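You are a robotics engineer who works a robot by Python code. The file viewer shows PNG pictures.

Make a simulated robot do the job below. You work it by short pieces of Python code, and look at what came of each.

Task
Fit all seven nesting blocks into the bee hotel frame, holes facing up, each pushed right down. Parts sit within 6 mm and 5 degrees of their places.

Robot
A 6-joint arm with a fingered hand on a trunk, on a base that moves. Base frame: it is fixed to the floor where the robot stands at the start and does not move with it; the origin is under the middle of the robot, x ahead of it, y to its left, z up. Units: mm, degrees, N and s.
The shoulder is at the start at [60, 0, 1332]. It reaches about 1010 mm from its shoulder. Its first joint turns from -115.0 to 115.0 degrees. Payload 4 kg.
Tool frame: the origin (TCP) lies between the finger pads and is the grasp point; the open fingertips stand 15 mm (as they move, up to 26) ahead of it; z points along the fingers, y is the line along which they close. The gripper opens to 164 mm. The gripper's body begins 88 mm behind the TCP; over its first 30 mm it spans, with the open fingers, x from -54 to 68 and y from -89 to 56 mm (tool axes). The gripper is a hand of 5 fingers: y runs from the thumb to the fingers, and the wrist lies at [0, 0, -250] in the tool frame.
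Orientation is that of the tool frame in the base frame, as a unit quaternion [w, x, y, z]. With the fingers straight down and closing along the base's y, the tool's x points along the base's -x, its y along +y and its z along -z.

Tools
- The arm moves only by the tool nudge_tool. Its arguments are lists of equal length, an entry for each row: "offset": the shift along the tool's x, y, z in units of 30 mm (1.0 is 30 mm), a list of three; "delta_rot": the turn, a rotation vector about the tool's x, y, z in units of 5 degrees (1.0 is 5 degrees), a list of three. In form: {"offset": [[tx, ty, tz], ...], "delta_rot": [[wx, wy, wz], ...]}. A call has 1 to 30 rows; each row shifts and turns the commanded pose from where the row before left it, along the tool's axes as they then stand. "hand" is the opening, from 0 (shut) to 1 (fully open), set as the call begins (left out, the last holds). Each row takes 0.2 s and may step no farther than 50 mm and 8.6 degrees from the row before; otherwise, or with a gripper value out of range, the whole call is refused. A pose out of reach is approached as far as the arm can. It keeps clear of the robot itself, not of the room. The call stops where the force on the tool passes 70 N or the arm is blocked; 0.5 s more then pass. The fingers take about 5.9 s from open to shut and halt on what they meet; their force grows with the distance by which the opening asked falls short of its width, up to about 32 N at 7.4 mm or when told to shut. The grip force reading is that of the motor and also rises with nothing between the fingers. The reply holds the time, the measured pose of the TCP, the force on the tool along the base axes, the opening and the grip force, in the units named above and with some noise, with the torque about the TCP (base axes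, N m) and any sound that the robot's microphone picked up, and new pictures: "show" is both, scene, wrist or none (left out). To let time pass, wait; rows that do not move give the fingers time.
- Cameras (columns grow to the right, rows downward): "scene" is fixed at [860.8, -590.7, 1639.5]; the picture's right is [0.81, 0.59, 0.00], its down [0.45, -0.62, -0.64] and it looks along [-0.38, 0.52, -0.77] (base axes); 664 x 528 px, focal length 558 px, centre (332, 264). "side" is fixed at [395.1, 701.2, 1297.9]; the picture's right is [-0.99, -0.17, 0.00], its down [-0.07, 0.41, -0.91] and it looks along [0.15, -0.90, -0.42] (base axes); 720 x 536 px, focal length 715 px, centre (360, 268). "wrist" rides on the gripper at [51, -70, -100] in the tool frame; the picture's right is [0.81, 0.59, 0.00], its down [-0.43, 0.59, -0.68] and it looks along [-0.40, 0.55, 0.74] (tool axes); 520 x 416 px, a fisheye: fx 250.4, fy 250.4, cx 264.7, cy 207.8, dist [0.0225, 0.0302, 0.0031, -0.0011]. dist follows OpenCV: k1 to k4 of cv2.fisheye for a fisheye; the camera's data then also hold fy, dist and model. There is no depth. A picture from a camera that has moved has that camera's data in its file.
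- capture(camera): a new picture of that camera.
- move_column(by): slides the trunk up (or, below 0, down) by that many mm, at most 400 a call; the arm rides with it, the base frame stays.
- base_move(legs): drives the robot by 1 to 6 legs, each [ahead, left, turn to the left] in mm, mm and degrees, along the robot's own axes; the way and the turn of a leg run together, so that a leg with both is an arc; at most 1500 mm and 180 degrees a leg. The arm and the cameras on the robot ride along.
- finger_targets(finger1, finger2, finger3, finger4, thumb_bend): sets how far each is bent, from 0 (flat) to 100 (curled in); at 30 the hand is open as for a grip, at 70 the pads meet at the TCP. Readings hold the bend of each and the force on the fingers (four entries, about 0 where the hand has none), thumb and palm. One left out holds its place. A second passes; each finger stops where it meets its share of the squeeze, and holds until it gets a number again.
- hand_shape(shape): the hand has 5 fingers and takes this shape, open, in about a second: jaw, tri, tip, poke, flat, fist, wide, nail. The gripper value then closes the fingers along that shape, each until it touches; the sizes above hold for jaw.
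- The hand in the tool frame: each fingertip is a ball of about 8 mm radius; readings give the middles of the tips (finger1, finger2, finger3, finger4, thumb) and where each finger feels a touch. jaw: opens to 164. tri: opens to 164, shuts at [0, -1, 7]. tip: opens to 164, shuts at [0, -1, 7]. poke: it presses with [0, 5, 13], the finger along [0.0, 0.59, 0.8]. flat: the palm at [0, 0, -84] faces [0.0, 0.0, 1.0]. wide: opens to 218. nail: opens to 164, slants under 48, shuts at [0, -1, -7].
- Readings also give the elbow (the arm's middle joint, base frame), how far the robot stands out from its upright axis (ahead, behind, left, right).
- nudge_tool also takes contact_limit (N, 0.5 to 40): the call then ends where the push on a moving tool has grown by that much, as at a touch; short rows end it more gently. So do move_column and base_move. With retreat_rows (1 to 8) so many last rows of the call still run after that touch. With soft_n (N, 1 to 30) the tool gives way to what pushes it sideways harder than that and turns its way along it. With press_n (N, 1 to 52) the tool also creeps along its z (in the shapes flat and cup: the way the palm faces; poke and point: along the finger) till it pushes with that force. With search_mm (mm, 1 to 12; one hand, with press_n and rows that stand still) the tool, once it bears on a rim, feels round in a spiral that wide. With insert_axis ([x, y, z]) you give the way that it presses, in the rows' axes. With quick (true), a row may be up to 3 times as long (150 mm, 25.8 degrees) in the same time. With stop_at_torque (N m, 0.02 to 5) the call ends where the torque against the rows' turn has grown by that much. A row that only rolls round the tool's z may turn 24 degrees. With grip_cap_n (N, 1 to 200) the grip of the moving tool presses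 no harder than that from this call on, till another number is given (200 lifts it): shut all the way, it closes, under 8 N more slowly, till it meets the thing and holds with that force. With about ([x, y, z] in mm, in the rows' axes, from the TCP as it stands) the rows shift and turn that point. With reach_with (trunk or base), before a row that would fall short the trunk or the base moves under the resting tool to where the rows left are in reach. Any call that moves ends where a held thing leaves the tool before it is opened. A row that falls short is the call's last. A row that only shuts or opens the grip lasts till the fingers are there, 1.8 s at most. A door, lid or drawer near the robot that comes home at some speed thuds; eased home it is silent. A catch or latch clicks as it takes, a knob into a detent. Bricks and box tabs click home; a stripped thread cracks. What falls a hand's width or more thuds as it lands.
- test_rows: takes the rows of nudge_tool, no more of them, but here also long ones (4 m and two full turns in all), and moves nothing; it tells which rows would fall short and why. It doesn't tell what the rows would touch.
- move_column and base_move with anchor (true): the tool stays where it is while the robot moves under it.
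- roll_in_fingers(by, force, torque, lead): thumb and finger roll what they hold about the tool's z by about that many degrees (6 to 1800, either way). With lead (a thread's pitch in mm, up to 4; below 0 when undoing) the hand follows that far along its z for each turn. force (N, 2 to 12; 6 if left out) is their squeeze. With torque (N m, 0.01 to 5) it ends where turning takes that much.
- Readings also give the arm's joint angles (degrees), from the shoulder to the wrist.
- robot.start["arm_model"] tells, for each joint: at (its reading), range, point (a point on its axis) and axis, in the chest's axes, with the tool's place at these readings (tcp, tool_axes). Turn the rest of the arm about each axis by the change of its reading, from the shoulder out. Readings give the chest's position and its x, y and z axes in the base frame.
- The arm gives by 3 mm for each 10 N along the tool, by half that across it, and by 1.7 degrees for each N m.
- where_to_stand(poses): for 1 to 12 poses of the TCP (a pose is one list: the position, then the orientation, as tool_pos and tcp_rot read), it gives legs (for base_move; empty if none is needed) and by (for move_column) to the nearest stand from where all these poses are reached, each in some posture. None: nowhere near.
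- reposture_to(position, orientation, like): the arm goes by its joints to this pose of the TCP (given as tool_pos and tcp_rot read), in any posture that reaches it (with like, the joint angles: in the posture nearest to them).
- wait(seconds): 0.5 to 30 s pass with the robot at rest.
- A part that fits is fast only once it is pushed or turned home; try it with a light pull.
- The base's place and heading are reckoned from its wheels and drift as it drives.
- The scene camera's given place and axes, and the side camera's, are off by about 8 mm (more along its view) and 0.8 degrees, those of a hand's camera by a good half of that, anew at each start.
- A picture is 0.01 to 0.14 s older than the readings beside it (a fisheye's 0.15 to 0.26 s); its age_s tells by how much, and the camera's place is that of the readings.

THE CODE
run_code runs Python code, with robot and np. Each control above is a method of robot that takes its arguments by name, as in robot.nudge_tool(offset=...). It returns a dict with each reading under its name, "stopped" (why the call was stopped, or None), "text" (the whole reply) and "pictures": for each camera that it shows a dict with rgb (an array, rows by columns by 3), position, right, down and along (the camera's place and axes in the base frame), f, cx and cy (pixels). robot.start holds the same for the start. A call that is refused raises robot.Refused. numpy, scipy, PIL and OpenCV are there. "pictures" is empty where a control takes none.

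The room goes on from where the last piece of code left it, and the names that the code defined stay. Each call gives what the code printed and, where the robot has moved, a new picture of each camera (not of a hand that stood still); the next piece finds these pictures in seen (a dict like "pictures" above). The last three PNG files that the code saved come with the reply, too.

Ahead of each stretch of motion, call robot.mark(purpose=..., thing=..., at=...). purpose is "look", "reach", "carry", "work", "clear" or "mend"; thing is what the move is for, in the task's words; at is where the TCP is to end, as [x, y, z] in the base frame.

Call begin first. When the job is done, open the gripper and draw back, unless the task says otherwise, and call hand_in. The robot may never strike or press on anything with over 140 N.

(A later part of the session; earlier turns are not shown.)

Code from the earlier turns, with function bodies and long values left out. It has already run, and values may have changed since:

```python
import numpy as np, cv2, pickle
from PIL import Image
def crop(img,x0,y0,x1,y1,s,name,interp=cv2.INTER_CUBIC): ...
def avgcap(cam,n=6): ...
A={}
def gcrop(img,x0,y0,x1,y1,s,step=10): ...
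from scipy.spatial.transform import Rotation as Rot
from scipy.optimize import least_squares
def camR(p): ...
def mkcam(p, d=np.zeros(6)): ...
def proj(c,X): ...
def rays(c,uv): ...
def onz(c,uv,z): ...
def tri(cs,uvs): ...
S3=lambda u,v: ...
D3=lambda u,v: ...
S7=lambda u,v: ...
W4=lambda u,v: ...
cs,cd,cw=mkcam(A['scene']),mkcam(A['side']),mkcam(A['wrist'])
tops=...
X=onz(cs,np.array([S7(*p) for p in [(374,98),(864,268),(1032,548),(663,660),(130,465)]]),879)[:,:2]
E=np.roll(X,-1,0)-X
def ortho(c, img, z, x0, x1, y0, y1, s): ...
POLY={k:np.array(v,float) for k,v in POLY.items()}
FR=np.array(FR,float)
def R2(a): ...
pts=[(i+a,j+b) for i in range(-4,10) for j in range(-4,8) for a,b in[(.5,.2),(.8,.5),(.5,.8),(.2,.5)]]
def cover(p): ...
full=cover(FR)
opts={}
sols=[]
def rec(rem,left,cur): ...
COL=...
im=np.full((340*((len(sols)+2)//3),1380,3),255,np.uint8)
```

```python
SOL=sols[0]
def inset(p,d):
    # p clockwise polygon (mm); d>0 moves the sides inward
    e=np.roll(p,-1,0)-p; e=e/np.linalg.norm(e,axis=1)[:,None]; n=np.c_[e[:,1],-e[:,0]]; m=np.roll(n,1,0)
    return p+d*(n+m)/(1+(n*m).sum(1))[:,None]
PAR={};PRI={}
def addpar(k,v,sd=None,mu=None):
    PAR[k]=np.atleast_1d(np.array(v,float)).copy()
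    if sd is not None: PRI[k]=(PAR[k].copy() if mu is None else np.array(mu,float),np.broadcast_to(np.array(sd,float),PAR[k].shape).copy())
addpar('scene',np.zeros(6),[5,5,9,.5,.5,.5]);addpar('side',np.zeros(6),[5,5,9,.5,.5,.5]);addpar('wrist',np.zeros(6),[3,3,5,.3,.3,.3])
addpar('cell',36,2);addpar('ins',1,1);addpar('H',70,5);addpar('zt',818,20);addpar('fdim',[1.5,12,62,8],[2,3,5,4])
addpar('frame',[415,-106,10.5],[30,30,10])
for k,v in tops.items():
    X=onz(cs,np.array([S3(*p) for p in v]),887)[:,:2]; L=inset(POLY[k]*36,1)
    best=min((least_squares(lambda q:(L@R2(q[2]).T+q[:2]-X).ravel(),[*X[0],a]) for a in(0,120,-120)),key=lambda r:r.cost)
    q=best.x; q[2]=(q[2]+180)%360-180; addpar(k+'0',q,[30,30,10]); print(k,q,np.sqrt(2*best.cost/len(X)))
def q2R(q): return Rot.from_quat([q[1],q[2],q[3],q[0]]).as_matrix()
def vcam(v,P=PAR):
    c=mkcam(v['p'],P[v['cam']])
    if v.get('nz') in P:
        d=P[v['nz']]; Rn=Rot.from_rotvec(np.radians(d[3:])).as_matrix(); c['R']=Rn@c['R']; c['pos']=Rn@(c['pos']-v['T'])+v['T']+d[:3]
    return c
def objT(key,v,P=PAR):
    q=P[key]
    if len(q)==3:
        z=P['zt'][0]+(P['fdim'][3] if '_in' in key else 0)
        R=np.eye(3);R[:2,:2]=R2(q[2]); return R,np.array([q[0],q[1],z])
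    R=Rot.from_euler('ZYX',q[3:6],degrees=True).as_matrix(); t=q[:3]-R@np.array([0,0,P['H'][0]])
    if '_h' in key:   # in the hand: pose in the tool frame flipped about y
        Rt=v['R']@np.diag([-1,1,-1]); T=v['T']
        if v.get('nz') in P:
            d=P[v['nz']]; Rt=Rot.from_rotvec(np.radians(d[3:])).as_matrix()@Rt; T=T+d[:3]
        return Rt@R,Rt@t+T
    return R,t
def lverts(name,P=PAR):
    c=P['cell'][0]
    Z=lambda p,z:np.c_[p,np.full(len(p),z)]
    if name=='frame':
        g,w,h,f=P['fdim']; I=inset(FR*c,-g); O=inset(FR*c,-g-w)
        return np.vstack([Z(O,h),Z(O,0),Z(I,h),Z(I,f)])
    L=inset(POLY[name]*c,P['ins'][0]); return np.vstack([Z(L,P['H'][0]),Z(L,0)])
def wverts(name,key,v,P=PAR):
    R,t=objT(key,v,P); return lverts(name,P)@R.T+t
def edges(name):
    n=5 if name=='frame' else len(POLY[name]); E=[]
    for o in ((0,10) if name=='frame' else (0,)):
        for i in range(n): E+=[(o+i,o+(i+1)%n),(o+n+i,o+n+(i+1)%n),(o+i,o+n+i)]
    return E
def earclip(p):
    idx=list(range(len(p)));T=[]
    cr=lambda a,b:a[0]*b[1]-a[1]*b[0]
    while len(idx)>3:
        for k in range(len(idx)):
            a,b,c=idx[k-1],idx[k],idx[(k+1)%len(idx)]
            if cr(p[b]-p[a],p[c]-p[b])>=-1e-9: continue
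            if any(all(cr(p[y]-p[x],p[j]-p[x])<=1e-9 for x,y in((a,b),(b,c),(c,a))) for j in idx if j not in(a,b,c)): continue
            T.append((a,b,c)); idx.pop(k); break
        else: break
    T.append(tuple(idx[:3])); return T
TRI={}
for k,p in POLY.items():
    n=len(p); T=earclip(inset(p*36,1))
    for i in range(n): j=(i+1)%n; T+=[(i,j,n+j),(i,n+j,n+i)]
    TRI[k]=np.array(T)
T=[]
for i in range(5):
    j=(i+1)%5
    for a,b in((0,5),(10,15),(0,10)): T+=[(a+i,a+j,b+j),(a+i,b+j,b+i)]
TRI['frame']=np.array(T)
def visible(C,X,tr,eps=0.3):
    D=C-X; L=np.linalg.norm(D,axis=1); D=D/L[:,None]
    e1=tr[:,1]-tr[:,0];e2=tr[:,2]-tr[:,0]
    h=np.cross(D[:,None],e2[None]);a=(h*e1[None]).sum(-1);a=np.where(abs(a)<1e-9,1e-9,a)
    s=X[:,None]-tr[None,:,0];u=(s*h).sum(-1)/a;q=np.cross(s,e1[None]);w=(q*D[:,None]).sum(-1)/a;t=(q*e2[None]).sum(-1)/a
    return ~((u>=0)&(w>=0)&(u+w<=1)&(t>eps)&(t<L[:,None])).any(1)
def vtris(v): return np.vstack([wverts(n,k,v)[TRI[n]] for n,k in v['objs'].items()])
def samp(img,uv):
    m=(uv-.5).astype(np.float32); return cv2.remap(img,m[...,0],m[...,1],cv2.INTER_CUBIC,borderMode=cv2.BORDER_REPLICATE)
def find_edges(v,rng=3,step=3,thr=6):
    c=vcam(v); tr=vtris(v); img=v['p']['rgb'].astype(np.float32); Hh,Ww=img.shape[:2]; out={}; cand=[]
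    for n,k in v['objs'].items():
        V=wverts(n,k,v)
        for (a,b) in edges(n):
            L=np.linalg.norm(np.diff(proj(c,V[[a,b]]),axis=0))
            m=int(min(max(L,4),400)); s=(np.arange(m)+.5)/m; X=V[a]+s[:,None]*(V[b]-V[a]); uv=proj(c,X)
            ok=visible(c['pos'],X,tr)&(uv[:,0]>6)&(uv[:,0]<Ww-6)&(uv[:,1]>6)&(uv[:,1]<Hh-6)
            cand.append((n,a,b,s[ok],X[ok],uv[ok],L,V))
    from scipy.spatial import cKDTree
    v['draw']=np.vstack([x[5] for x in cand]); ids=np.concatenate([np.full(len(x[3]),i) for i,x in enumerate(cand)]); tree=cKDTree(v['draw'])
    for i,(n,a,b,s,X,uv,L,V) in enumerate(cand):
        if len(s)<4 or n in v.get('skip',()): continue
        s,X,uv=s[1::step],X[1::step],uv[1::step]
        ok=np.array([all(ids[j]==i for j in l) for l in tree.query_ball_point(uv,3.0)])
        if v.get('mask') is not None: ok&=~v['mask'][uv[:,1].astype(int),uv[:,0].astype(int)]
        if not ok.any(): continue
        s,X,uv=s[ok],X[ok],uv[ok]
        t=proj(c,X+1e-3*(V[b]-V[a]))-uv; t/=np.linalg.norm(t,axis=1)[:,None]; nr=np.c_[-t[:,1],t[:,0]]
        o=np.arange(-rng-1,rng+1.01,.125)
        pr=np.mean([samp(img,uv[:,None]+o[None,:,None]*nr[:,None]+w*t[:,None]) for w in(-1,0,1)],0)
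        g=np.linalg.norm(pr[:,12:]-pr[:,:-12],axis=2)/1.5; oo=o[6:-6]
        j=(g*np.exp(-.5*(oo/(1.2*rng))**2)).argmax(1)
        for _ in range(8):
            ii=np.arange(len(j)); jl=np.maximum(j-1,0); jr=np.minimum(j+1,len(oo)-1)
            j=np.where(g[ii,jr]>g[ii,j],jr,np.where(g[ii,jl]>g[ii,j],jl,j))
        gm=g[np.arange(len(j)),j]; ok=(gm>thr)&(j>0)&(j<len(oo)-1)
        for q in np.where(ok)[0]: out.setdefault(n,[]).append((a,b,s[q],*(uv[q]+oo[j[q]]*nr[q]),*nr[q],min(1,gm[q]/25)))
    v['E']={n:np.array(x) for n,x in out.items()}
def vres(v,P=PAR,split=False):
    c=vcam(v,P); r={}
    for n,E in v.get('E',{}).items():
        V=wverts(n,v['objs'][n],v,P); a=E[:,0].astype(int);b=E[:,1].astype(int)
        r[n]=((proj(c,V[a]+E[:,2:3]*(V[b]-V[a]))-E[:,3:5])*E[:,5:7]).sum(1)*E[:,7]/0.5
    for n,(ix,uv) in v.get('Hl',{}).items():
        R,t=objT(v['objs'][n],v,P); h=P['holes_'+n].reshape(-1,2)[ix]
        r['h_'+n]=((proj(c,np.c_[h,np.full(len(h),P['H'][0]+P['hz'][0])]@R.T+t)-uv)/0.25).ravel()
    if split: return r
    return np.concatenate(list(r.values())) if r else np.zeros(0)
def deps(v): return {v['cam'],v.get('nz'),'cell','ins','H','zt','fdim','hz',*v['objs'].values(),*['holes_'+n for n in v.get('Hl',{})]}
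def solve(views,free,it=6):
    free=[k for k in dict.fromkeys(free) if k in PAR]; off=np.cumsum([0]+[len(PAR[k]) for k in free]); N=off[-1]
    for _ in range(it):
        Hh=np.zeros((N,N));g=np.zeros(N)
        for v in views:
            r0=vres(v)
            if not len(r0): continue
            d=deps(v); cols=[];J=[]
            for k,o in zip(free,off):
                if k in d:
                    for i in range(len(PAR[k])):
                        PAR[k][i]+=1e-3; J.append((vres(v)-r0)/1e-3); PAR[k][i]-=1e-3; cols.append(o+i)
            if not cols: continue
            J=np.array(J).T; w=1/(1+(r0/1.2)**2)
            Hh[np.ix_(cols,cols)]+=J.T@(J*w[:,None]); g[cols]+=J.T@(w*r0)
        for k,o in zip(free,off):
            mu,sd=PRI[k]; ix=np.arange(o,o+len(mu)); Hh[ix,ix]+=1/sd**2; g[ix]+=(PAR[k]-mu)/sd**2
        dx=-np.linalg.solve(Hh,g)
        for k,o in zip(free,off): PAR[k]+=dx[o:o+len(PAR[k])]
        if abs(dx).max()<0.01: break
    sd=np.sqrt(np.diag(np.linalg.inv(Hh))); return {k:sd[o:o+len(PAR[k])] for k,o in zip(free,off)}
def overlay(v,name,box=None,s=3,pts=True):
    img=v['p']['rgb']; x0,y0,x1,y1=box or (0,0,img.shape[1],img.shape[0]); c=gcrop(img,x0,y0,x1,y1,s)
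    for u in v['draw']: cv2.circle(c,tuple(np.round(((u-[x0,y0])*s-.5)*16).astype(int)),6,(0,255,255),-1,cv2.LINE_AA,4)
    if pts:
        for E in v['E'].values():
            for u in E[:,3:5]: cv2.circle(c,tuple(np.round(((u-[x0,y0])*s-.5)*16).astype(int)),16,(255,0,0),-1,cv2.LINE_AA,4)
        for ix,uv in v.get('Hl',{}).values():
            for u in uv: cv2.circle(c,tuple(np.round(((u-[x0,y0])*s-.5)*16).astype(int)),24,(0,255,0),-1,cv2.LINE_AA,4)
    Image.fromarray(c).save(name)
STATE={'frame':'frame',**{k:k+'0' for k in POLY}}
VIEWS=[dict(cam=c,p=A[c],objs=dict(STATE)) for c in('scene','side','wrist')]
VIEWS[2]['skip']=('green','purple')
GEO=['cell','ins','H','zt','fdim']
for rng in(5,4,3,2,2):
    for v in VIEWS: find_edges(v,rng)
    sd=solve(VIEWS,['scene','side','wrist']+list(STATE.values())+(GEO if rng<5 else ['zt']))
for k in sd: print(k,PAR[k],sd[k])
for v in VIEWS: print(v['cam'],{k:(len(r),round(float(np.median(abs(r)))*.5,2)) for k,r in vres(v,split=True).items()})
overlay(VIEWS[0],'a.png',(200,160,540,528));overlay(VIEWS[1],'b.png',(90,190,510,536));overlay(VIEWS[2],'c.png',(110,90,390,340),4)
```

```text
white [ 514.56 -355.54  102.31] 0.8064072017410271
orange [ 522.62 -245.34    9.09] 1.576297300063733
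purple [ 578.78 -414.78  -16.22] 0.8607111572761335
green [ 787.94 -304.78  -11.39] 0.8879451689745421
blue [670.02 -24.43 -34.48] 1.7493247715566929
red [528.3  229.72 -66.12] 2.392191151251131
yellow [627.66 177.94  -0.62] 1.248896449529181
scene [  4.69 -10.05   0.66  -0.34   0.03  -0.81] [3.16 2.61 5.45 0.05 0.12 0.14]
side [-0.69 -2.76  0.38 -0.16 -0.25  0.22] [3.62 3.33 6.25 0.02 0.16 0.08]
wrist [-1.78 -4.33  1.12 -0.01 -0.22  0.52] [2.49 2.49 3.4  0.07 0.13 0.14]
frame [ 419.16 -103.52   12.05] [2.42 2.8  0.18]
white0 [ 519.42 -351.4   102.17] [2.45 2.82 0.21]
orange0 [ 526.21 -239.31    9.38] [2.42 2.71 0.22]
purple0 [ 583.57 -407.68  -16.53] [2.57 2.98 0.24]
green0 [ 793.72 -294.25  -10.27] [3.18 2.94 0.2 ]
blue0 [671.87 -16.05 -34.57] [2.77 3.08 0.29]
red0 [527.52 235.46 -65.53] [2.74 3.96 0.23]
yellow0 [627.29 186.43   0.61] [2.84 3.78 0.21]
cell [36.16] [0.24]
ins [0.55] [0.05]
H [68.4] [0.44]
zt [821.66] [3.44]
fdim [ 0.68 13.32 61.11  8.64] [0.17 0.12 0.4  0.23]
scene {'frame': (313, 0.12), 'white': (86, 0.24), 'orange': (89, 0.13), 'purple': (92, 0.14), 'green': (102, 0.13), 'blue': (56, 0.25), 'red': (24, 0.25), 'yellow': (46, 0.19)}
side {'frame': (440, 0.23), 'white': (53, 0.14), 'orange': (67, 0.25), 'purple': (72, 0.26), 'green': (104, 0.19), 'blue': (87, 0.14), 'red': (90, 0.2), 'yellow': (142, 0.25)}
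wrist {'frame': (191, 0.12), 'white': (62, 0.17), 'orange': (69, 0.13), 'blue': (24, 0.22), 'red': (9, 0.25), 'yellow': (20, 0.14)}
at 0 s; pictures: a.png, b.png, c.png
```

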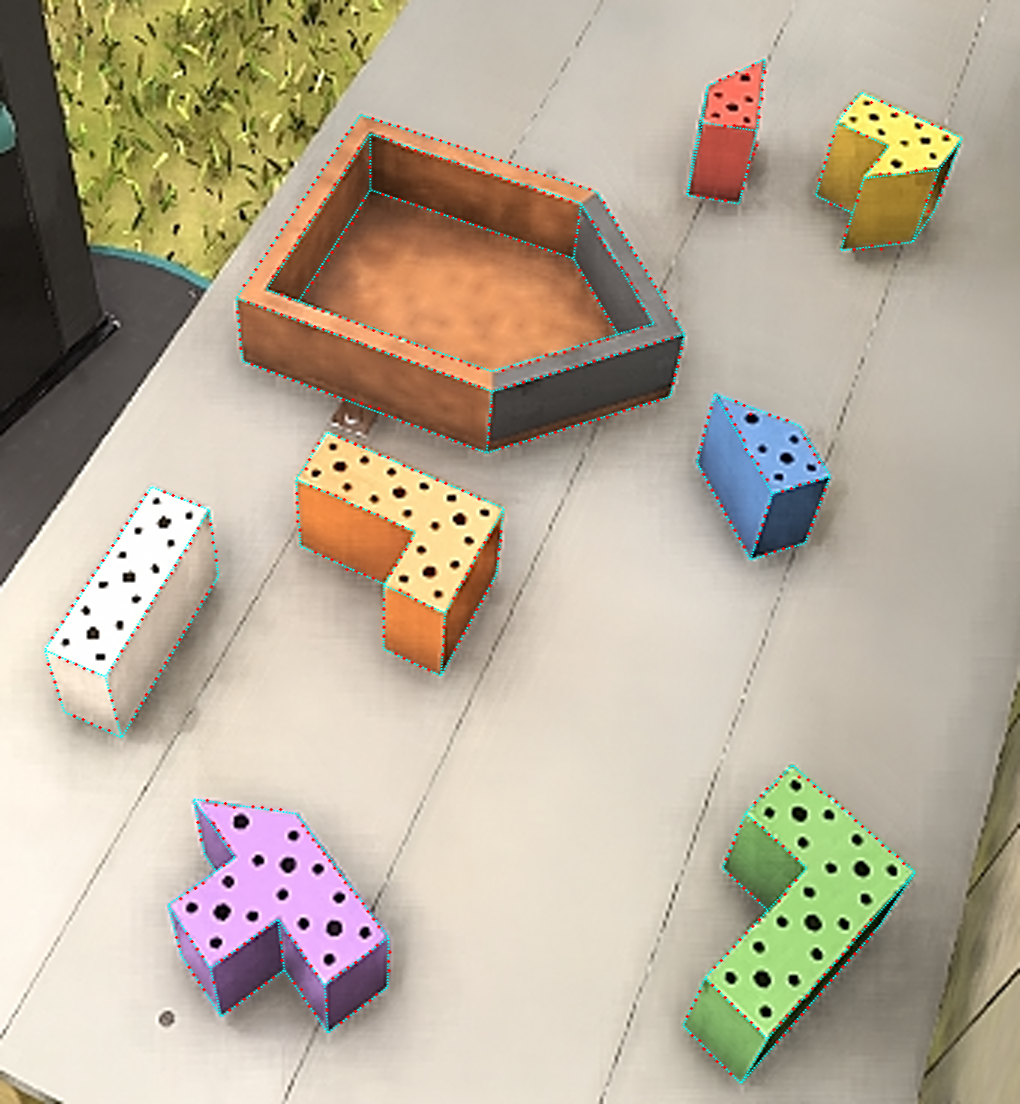

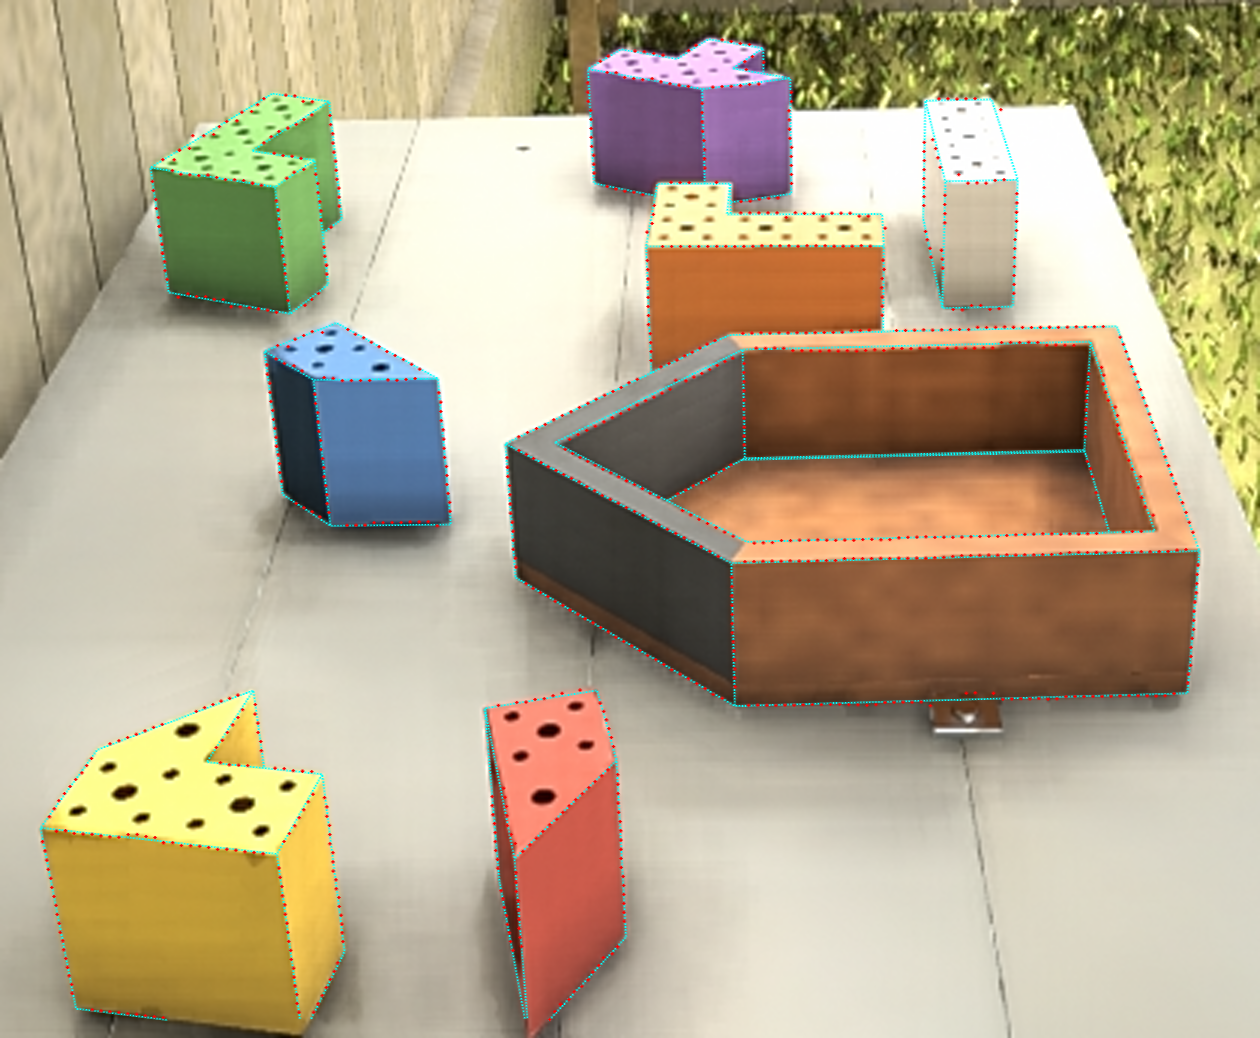

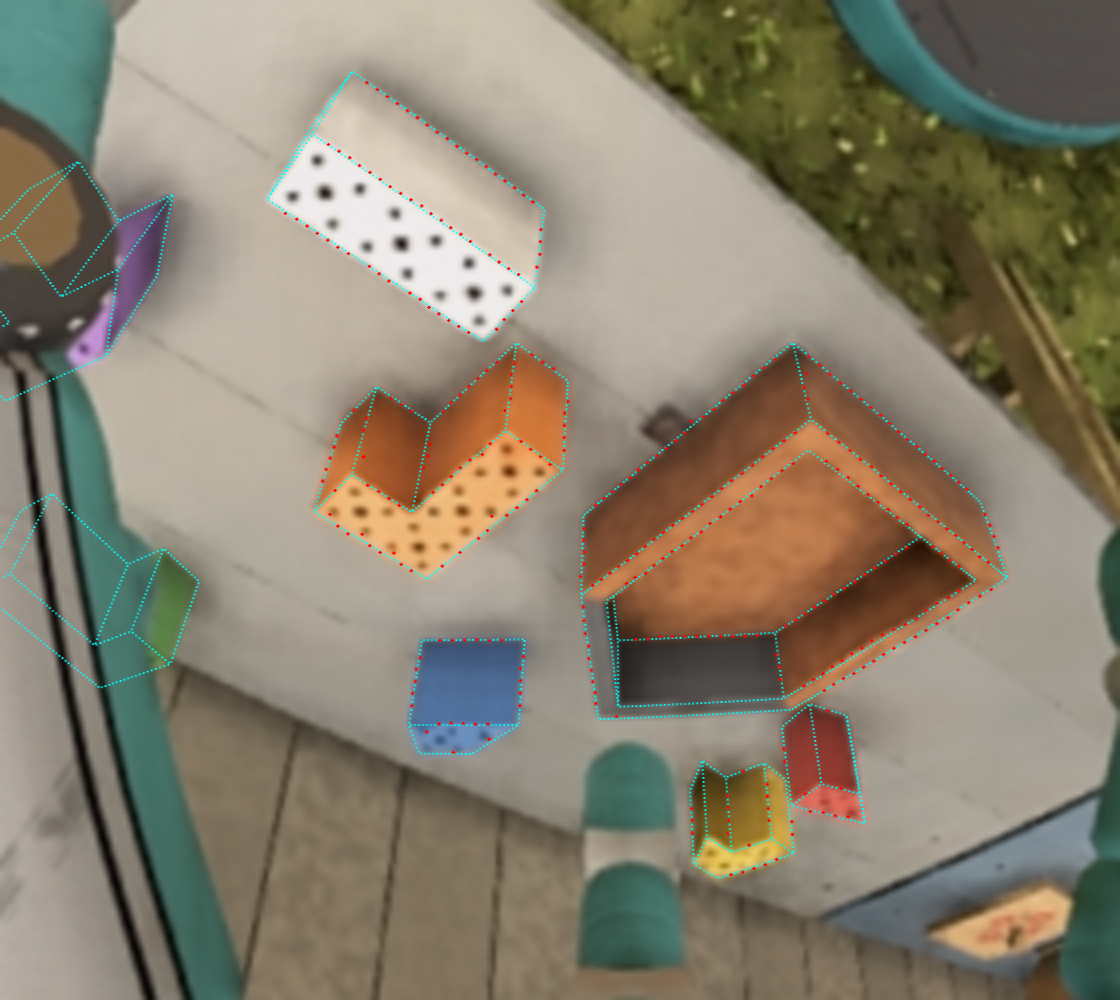

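```python
from scipy import ndimage as ndi
def topview(v,n,s=8,pad=6):
    c=vcam(v); R,t=objT(v['objs'][n],v); L=lverts(n); x1,y1=L[:,0].max()+pad,L[:,1].max()+pad
    xs=-pad+(np.arange(int((x1+pad)*s))+.5)/s; ys=y1-(np.arange(int((y1+pad)*s))+.5)/s
    G=np.stack(np.meshgrid(xs,ys),-1); uv=proj(c,np.c_[G.reshape(-1,2),np.full(G.size//2,PAR['H'][0])]@R.T+t).reshape(G.shape)
    return samp(v['p']['rgb'].astype(np.float32),uv),G
ims=[]
for n in POLY:
    im,G=topview(VIEWS[1 if n in('red','yellow') else 0],n); g=im.max(2); L=inset(POLY[n]*PAR['cell'][0],2.5).astype(np.float32)
    ins_=np.array([cv2.pointPolygonTest(L,(float(a),float(b)),False)>0 for a,b in G.reshape(-1,2)]).reshape(g.shape)
    bg=np.median(g[ins_]); lab,m=ndi.label((g<.6*bg)&ins_); hs=[]
    for i in range(1,m+1):
        k=lab==i
        if k.sum()>150: w=.6*bg-g[k]; hs.append([*((G[k]*w[:,None]).sum(0)/w.sum()),np.sqrt(k.sum()/np.pi)/8])
    hs=np.array(hs); print(n); cc=PAR['cell'][0]; o=np.lexsort((np.floor(hs[:,0]/cc),np.floor(hs[:,1]/cc))); hs=hs[o]
    print(' | '.join('%d%d %.1f %.1f r%.1f'%(h[0]//cc,h[1]//cc,h[0]%cc-cc/2,h[1]%cc-cc/2,h[2]) for h in hs))
    addpar('holes_'+n,hs[:,:2].ravel(),1.0); globals().setdefault('HR',{})[n]=hs[:,2]
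crop(A['side']['rgb'],100,410,310,536,6,'a.png')
crop(A['side']['rgb'],170,285,380,430,6,'b.png')
c=vcam(VIEWS[0])
print(onz(c,[(590,163),(513,520),(377,107),(122,473)],PAR['zt'][0]))
print(robot.capture(camera='wrist').keys())
```

```text
white
00 10.2 10.3 r2.3 | 00 -9.4 10.3 r2.0 | 00 0.4 0.5 r3.5 | 00 -9.2 -9.7 r2.3 | 00 10.4 -9.3 r2.3 | 10 -9.3 10.3 r2.3 | 10 10.3 10.1 r2.1 | 10 0.1 0.4 r3.4 | 10 -9.6 -9.5 r2.2 | 10 10.1 -9.6 r2.3 | 20 -9.7 10.2 r2.1 | 20 10.5 10.6 r2.0 | 20 0.5 0.3 r3.5 | 20 -9.0 -9.1 r2.1 | 20 9.8 -9.6 r2.1
orange
20 9.6 10.6 r2.3 | 20 -10.0 10.4 r2.3 | 20 -0.3 0.4 r3.3 | 20 -10.1 -9.4 r2.3 | 20 9.5 -9.3 r2.1 | 01 9.4 10.7 r2.3 | 01 -10.0 10.3 r2.2 | 01 -0.3 0.7 r3.4 | 01 -9.8 -9.3 r2.4 | 01 9.4 -9.1 r2.2 | 11 -10.1 10.6 r2.3 | 11 9.6 10.4 r2.4 | 11 -0.3 0.3 r3.4 | 11 9.6 -8.9 r2.2 | 11 -10.3 -9.1 r2.2 | 21 -10.0 10.5 r2.5 | 21 9.8 10.3 r2.4 | 21 -0.4 0.2 r3.6 | 21 -10.2 -9.2 r2.2 | 21 9.6 -9.1 r2.3
purple
10 9.6 10.3 r2.5 | 10 -10.1 10.2 r2.7 | 10 -0.2 0.3 r3.7 | 10 9.7 -9.5 r2.6 | 10 -10.1 -9.6 r2.5 | 01 5.8 -5.8 r3.7 | 11 9.4 10.3 r2.5 | 11 -10.3 10.1 r2.4 | 11 -0.3 0.2 r3.6 | 11 -10.3 -9.4 r2.6 | 11 9.6 -9.5 r2.5 | 21 -10.0 10.3 r2.5 | 21 9.5 10.3 r2.5 | 21 -0.2 0.4 r3.6 | 21 9.5 -9.4 r2.5 | 21 -10.2 -9.4 r2.6
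green
10 9.8 10.4 r2.5 | 10 -9.9 10.4 r2.5 | 10 0.1 0.6 r3.7 | 10 -9.8 -9.3 r2.5 | 10 10.0 -9.3 r2.5 | 11 -9.9 10.4 r2.5 | 11 9.8 10.4 r2.5 | 11 -0.0 0.7 r3.7 | 11 9.9 -9.2 r2.5 | 11 -9.8 -9.3 r2.4 | 02 -9.9 10.5 r2.5 | 02 9.8 10.4 r2.5 | 02 0.1 0.6 r3.7 | 02 -9.9 -9.3 r2.4 | 02 9.8 -9.3 r2.5 | 12 -10.0 10.3 r2.5 | 12 10.1 10.4 r2.5 | 12 -0.0 0.6 r3.7 | 12 9.6 -9.4 r2.5 | 12 -9.9 -9.4 r2.5
blue
00 5.4 -5.6 r3.6 | 10 -10.5 10.4 r2.4 | 10 9.3 10.4 r2.3 | 10 -0.7 0.6 r3.6 | 10 9.2 -9.0 r2.3 | 10 -10.2 -9.4 r2.3
red
00 7.4 5.9 r3.3 | 10 11.3 9.8 r2.1 | 10 -8.6 9.9 r2.1 | 10 1.3 -0.1 r3.3 | 10 11.2 -9.8 r2.0 | 10 -8.6 -9.8 r2.0
yellow
10 -5.4 5.2 r3.3 | 01 -9.4 9.0 r2.1 | 01 10.3 9.1 r2.0 | 01 0.5 -0.8 r3.3 | 01 10.3 -10.7 r2.1 | 01 -9.4 -10.7 r2.1 | 11 -9.3 9.1 r2.0 | 11 10.4 9.1 r2.1 | 11 0.5 -0.7 r3.3 | 11 -9.4 -10.5 r2.1 | 11 10.4 -10.8 r2.1
[[ 750.83  559.1   821.66]
 [ 937.53 -250.14  821.66]
 [ 248.07  444.68  821.66]
 [ 451.94 -531.97  821.66]]
dict_keys(['stopped', 'text', 'taken', 'pictures'])
at 0 s; pictures: a.png, b.png
```

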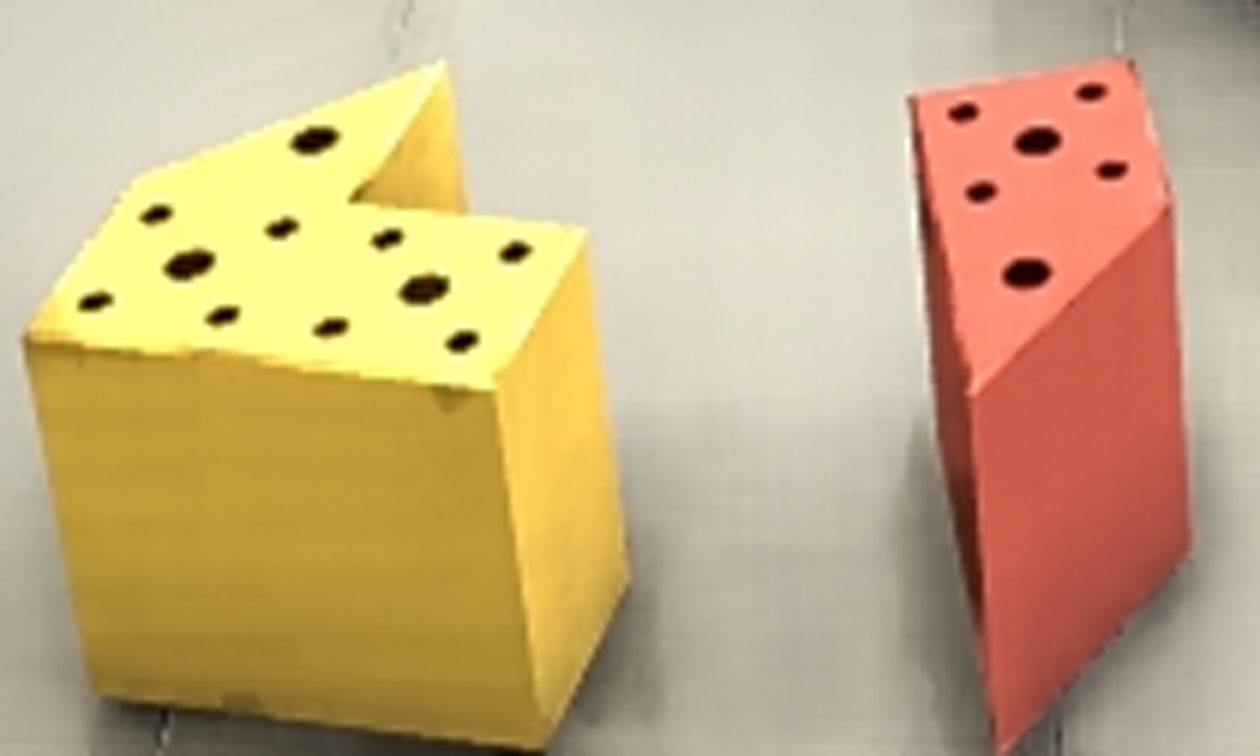

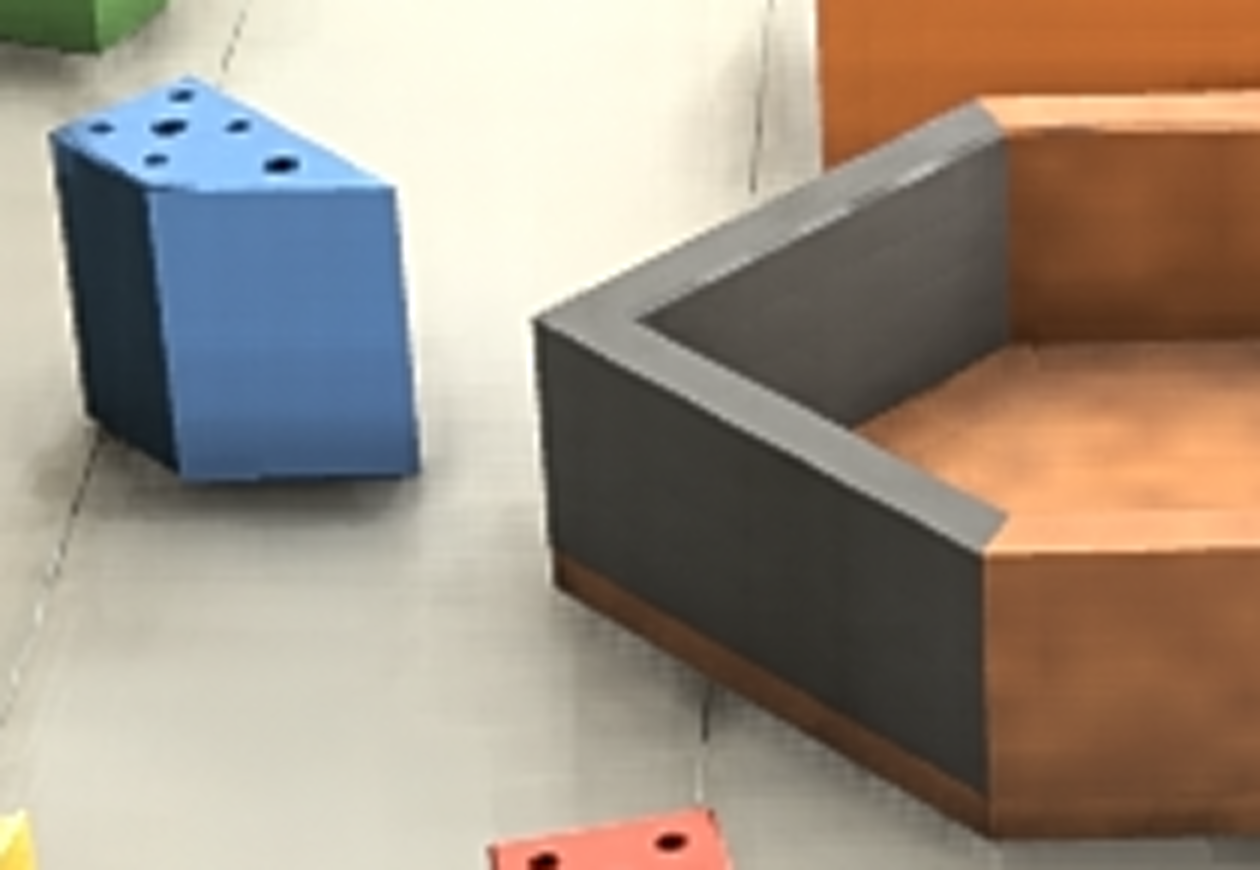

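```python
for n in POLY: PAR.pop('holes_'+n,None); PRI.pop('holes_'+n,None)
addpar('hz',[0.4,9.87,5.7],[.3,.3,.5])
HB={}
for n,p in POLY.items():
    L=[]
    for i in range(3):
        for j in range(3):
            q=[(a,b) for a,b in[(0,-.3),(.3,0),(0,.3),(-.3,0)] if cv2.pointPolygonTest(p.astype(np.float32),(i+.5+a,j+.5+b),False)>0]
            if len(q)==4: L+=[(i+.5,j+.5,0,0,0,0,3.6)]+[(i+.5,j+.5,a,b,0,0,2.4) for a in(-1,1) for b in(-1,1)]
            elif len(q)==2: L.append((i+.5,j+.5,0,0,*np.sign(np.sum(q,0)),3.6))
    HB[n]=np.array(L)
def lholes(n,P=PAR):
    h=HB[n]; return np.c_[h[:,:2]*P['cell'][0]+h[:,2:4]*P['hz'][1]+h[:,4:6]*P['hz'][2],np.full(len(h),P['H'][0]+P['hz'][0])]
for c in('scene','side'): addpar(c+'_k',[0,0],[.003,.01])
addpar('wrist_k',[0,0,0,0],[.002,.003,.5,.5])
_proj=proj
def proj(c,X):
    uv=_proj(c,X); k=c.get('k')
    if k is None: return uv
    m=np.array([c['cx'],c['cy']]); d=uv-m; r2=np.minimum((d**2).sum(1)/c['f']**2,4)
    return m+d*(1+k[0]+k[1]*r2)[:,None]+(k[2:4] if len(k)>2 else 0)
_vcam=vcam
def vcam(v,P=PAR):
    c=_vcam(v,P); c['k']=P[v['cam']+'_k']; return c
def find_holes(v,maxd=2.5,only=None):
    c=vcam(v); tr=vtris(v); img=v['p']['rgb'].astype(np.float32); Hh,Ww=img.shape[:2]; out={}
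    o=np.arange(-7,7.01,.25); G=np.stack(np.meshgrid(o,o),-1); rr=np.hypot(G[...,0],G[...,1])
    for n,k in v['objs'].items():
        if n=='frame' or n in v.get('skip',()) or (only and n not in only): continue
        R,t=objT(k,v); Lh=lholes(n); X=Lh@R.T+t; uv=proj(c,X)
        ok=visible(c['pos'],X,tr)&(uv[:,0]>8)&(uv[:,0]<Ww-8)&(uv[:,1]>8)&(uv[:,1]<Hh-8); ix=[];U=[]
        for i in np.where(ok)[0]:
            J=np.array([proj(c,X[i]+R[:,a])[0]-uv[i] for a in(0,1)]); sm=np.linalg.svd(J)[1][-1]; r=HB[n][i,6]
            if sm*r<0.95: continue
            rad=min(r+max(1.5,2.2/sm),6.3); ring=(rr>rad-.3)&(rr<rad+.6); disc=rr<rad; h=Lh[i].copy(); good=True
            for it in range(5):
                pt=samp(img,proj(c,(np.c_[G.reshape(-1,2),np.zeros(G.size//2)]+h)@R.T+t).reshape(G.shape)); g=pt.mean(2)
                bg=np.median(g[ring]); mn=g[disc].min()
                if bg-mn<25 or mn>.75*bg: good=False;break
                w=np.clip((bg-g)/(bg-mn)-.25,0,.6)*disc; d=(G*w[...,None]).sum((0,1))/w.sum(); h[:2]+=d
                if np.hypot(*d)<.03: break
            if not good or np.linalg.norm(h-Lh[i])>maxd: continue
            dev=np.linalg.norm(pt[ring]-np.median(pt[ring],0),axis=1); ar=np.sqrt(((g<(bg+mn)/2)&disc).sum()/16/np.pi)
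            if np.percentile(dev,93)>.6*(bg-mn) or not .7*r<ar<1.45*r: continue
            ix.append(i);U.append(proj(c,h@R.T+t)[0])
        if ix: out[n]=(np.array(ix),np.array(U))
    v['Hl']=out
def vres(v,P=PAR,split=False):
    c=vcam(v,P); r={}
    for n,E in v.get('E',{}).items():
        V=wverts(n,v['objs'][n],v,P); a=E[:,0].astype(int);b=E[:,1].astype(int)
        r[n]=((proj(c,V[a]+E[:,2:3]*(V[b]-V[a]))-E[:,3:5])*E[:,5:7]).sum(1)*E[:,7]/0.5
    for n,(ix,uv) in v.get('Hl',{}).items():
        R,t=objT(v['objs'][n],v,P); r['h_'+n]=((proj(c,lholes(n,P)[ix]@R.T+t)-uv)/0.15).ravel()
    if split: return r
    return np.concatenate(list(r.values())) if r else np.zeros(0)
def deps(v): return {v['cam'],v['cam']+'_k',v.get('nz'),'cell','ins','H','zt','fdim','hz',*[k for n,k in v['objs'].items() if n in v.get('E',{}) or n in v.get('Hl',{})]}
def report(v): print(v['cam'],{k:(len(r)//(2 if k[:2]=='h_' else 1),round(float(np.median(abs(r)))*(.15 if k[:2]=='h_' else .5),2)) for k,r in vres(v,split=True).items()})
GEO=['cell','ins','H','zt','fdim','hz']; CAMS=['scene','side','wrist','scene_k','side_k','wrist_k']
for rng in(2,2):
    for v in VIEWS: find_edges(v,rng); find_holes(v)
    sd=solve(VIEWS,CAMS+list(STATE.values())+GEO)
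np.set_printoptions(precision=3)
for k in sd: print(k,PAR[k],sd[k])
np.set_printoptions(precision=2)
for v in VIEWS: report(v)
FL=np.diag([-1.,1,-1])
def Rtool(phi,tilt=(0,0,0)): return Rot.from_rotvec(np.radians(tilt)).as_matrix()@Rot.from_euler('z',phi-90,degrees=True).as_matrix()@FL
def splitR(R):
    z=-R[:,2]; ax=np.cross([0,0,1],z); s=np.linalg.norm(ax); tv=np.degrees(ax/s*np.arcsin(s)) if s>1e-9 else np.zeros(3)
    Q=Rot.from_rotvec(-np.radians(tv)).as_matrix()@R; return np.degrees(np.arctan2(Q[1,1],Q[0,1])),tv
def torows(p0,R0,poses):
    O=[];D=[]
    for p,R in poses:
        O.append((R0.T@(p-p0)/30).tolist()); D.append((np.degrees(Rot.from_matrix(R0.T@R).as_rotvec())/5).tolist()); p0,R0=p,R
    return dict(offset=O,delta_rot=D)
# grasp: TCP in the block's own axes (mm), heading thumb->fingers
GR=dict(orange=(57,54+2.5,90),green=(54+2.5,57,0),white=(54,18-2.5,-90),yellow=(23,54+2.5,90),red=(49,18+2.5,90),blue=(49,18-2.5,-90),purple=(85,54+2.5,90))
def slot(n):
    r,i,j=SOL[n]; f=PAR['frame']; return np.r_[f[:2]+R2(f[2])@np.array([i,j])*PAR['cell'][0],f[2]+r]
wrap=lambda a:(a+180)%360-180
def gpose(n,q):
    g=GR[n]; return q[:2]+R2(q[2])@np.array(g[:2])*PAR['cell'][0]/36,wrap(q[2]+g[2])
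p0=np.array(robot.start['tool_pos']);R0=q2R(robot.start['tcp_rot'])
for n in POLY:
    a,fa=gpose(n,PAR[n+'0']); b,fb=gpose(n,slot(n)); a3=np.r_[a,895];b3=np.r_[b,905]
    ps=[(p0+(a3-p0)*s,Rtool(90+(fa-90)*s)) for s in(.33,.66,1)]+[(a3+(b3-a3)*s+[0,0,100],Rtool(fa+(fb-fa)*s)) for s in(0,.33,.66,1)]+[(b3,Rtool(fb))]
    print(n,a,round(fa),b,round(fb),robot.test_rows(**torows(p0,R0,ps))['text'])
```

```text
scene [ 4.303 -9.615  0.738 -0.313  0.057 -0.829] [3.159 2.592 5.549 0.045 0.116 0.135]
side [-0.658 -2.563  1.093 -0.147 -0.257  0.228] [3.641 3.317 6.25  0.023 0.156 0.075]
wrist [-1.696 -4.051  1.067 -0.009 -0.211  0.506] [2.489 2.479 3.417 0.117 0.153 0.134]
scene_k [-0.    -0.002] [0.002 0.004]
side_k [-0.001 -0.004] [0.002 0.004]
wrist_k [-0.     0.     0.054  0.001] [0.002 0.003 0.463 0.462]
frame [ 419.223 -103.335   12.058] [2.408 2.785 0.176]
white0 [ 519.512 -351.354  102.155] [2.431 2.826 0.188]
orange0 [ 526.28  -239.178    9.334] [2.403 2.71  0.187]
purple0 [ 583.807 -407.674  -16.421] [2.553 2.972 0.194]
green0 [ 793.992 -294.138  -10.253] [3.148 2.944 0.182]
blue0 [671.931 -15.869 -34.485] [2.754 3.067 0.255]
red0 [527.567 235.534 -65.41 ] [2.74  3.905 0.206]
yellow0 [627.326 186.87    0.7  ] [2.831 3.737 0.193]
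cell [36.15] [0.226]
ins [0.53] [0.029]
H [68.45] [0.439]
zt [821.723] [3.415]
fdim [ 0.723 13.304 61.105  8.677] [0.109 0.122 0.394 0.231]
hz [0.855 9.845 6.051] [0.061 0.064 0.08 ]
scene {'frame': (314, 0.13), 'white': (87, 0.24), 'orange': (90, 0.12), 'purple': (93, 0.13), 'green': (101, 0.13), 'blue': (56, 0.19), 'red': (23, 0.25), 'yellow': (47, 0.13), 'h_white': (11, 0.06), 'h_orange': (20, 0.04), 'h_purple': (16, 0.04), 'h_green': (20, 0.03), 'h_blue': (6, 0.03), 'h_red': (2, 0.05), 'h_yellow': (3, 0.03)}
side {'frame': (440, 0.24), 'white': (53, 0.13), 'orange': (67, 0.25), 'purple': (72, 0.26), 'green': (104, 0.24), 'blue': (87, 0.14), 'red': (92, 0.24), 'yellow': (142, 0.25), 'h_orange': (4, 0.05), 'h_blue': (2, 0.05), 'h_red': (6, 0.04), 'h_yellow': (11, 0.02)}
wrist {'frame': (191, 0.13), 'white': (62, 0.2), 'orange': (70, 0.13), 'blue': (24, 0.13), 'red': (9, 0.25), 'yellow': (19, 0.13), 'h_white': (15, 0.06), 'h_orange': (5, 0.08)}
white [ 492.88 -301.62] 12 [420.48 -10.65] 12 every row is in reach
fingertips at the last pose, as now bent (base frame): [[375.0, 66.0, 900.0], [481.0, 56.0, 900.0], [503.0, -47.0, 900.0], [411.0, -100.0, 900.0], [332.0, -30.0, 900.0]]
orange [ 573.56 -173.91] 99 [464.01 -41.4 ] 12 every row is in reach
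fingertips at the last pose, as now bent (base frame): [[419.0, 36.0, 900.0], [524.0, 25.0, 900.0], [546.0, -78.0, 900.0], [454.0, -131.0, 900.0], [376.0, -60.0, 900.0]]
purple [ 681.72 -377.38] 74 [509.26 -68.18] -78 every row is in reach
fingertips at the last pose, as now bent (base frame): [[586.0, -23.0, 900.0], [576.0, -129.0, 900.0], [473.0, -151.0, 900.0], [420.0, -59.0, 900.0], [490.0, 20.0, 900.0]]
green [ 860.01 -247.91] -10 [490.55   7.4 ] 12 would fall short: row 3, 4, 5 (row 3: the arm is stretched; short by 112.0 mm and 20.0 degrees; another posture of the arm reaches the last pose; with reach_with the robot looks for a place from which the rows are in reach)
fingertips at the last pose, as now bent (base frame): [[445.0, 84.0, 900.0], [551.0, 74.0, 900.0], [573.0, -29.0, 900.0], [481.0, -82.0, 900.0], [402.0, -12.0, 900.0]]
blue [721.3 -30.9] -124 [571.37 -12.82] 102 every row is in reach
fingertips at the last pose, as now bent (base frame): [[494.0, -58.0, 900.0], [504.0, 47.0, 900.0], [608.0, 69.0, 900.0], [660.0, -23.0, 900.0], [590.0, -101.0, 900.0]]
red [566.76 199.36] 25 [564.87  17.62] -78 every row is in reach
fingertips at the last pose, as now bent (base frame): [[642.0, 62.0, 900.0], [632.0, -43.0, 900.0], [528.0, -65.0, 900.0], [476.0, 27.0, 900.0], [546.0, 105.0, 900.0]]
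yellow [649.73 243.88] 91 [520.57  15.86] -168 every row is in reach
fingertips at the last pose, as now bent (base frame): [[566.0, -62.0, 900.0], [460.0, -51.0, 900.0], [438.0, 52.0, 900.0], [530.0, 105.0, 900.0], [609.0, 35.0, 900.0]]
at 0 s; pictures: scene, wrist, side
```

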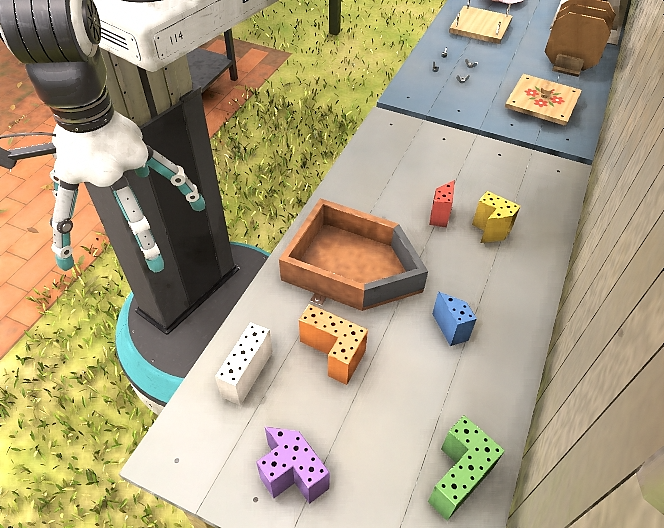

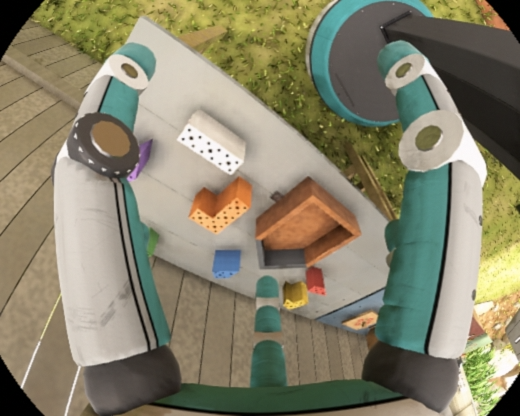

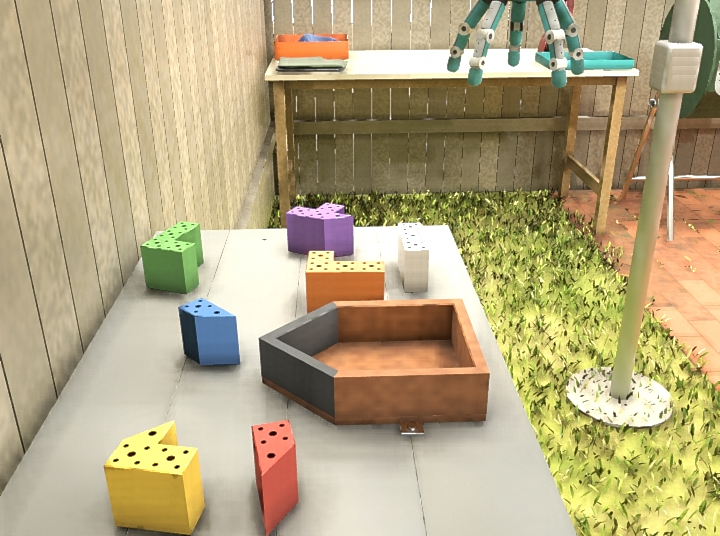

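```python
def R2q(R): q=Rot.from_matrix(R).as_quat(); return [q[3],q[0],q[1],q[2]]
ps=[]
for n in('green','yellow','white','purple'):
    a,fa=gpose(n,PAR[n+'0']); b,fb=gpose(n,slot(n))
    ps+=[[*a,892,*R2q(Rtool(fa))],[*a,990,*R2q(Rtool(fa))],[*b,900,*R2q(Rtool(fb))]]
print(robot.where_to_stand(poses=[[float(x) for x in p] for p in ps])['text'])
def mark_(im,x0,y1,s,c,r,col): cv2.circle(im,(int((c[0]-x0)*s),int((y1-c[1])*s)),int(r*s),col,1)
ims=[]
for v in(VIEWS[0],VIEWS[2]):
    im=ortho(vcam(v),v['p']['rgb'],0,-400,800,-900,700,.6).copy(); mark_(im,-400,700,.6,(0,0),308,(255,0,0)); mark_(im,-400,700,.6,(100,-240),308,(0,0,255)); ims.append(im)
Image.fromarray(np.hstack(ims)).save('a.png')
crop(A['wrist']['rgb'],100,0,440,260,4,'b.png')
crop(A['scene']['rgb'],60,60,400,528,2.5,'c.png')
```

```text
legs: [[225.0, -150.0, 0.0]]
by: 100.0
at 0 s; pictures: scene, wrist, side, a.png, b.png, c.png
```

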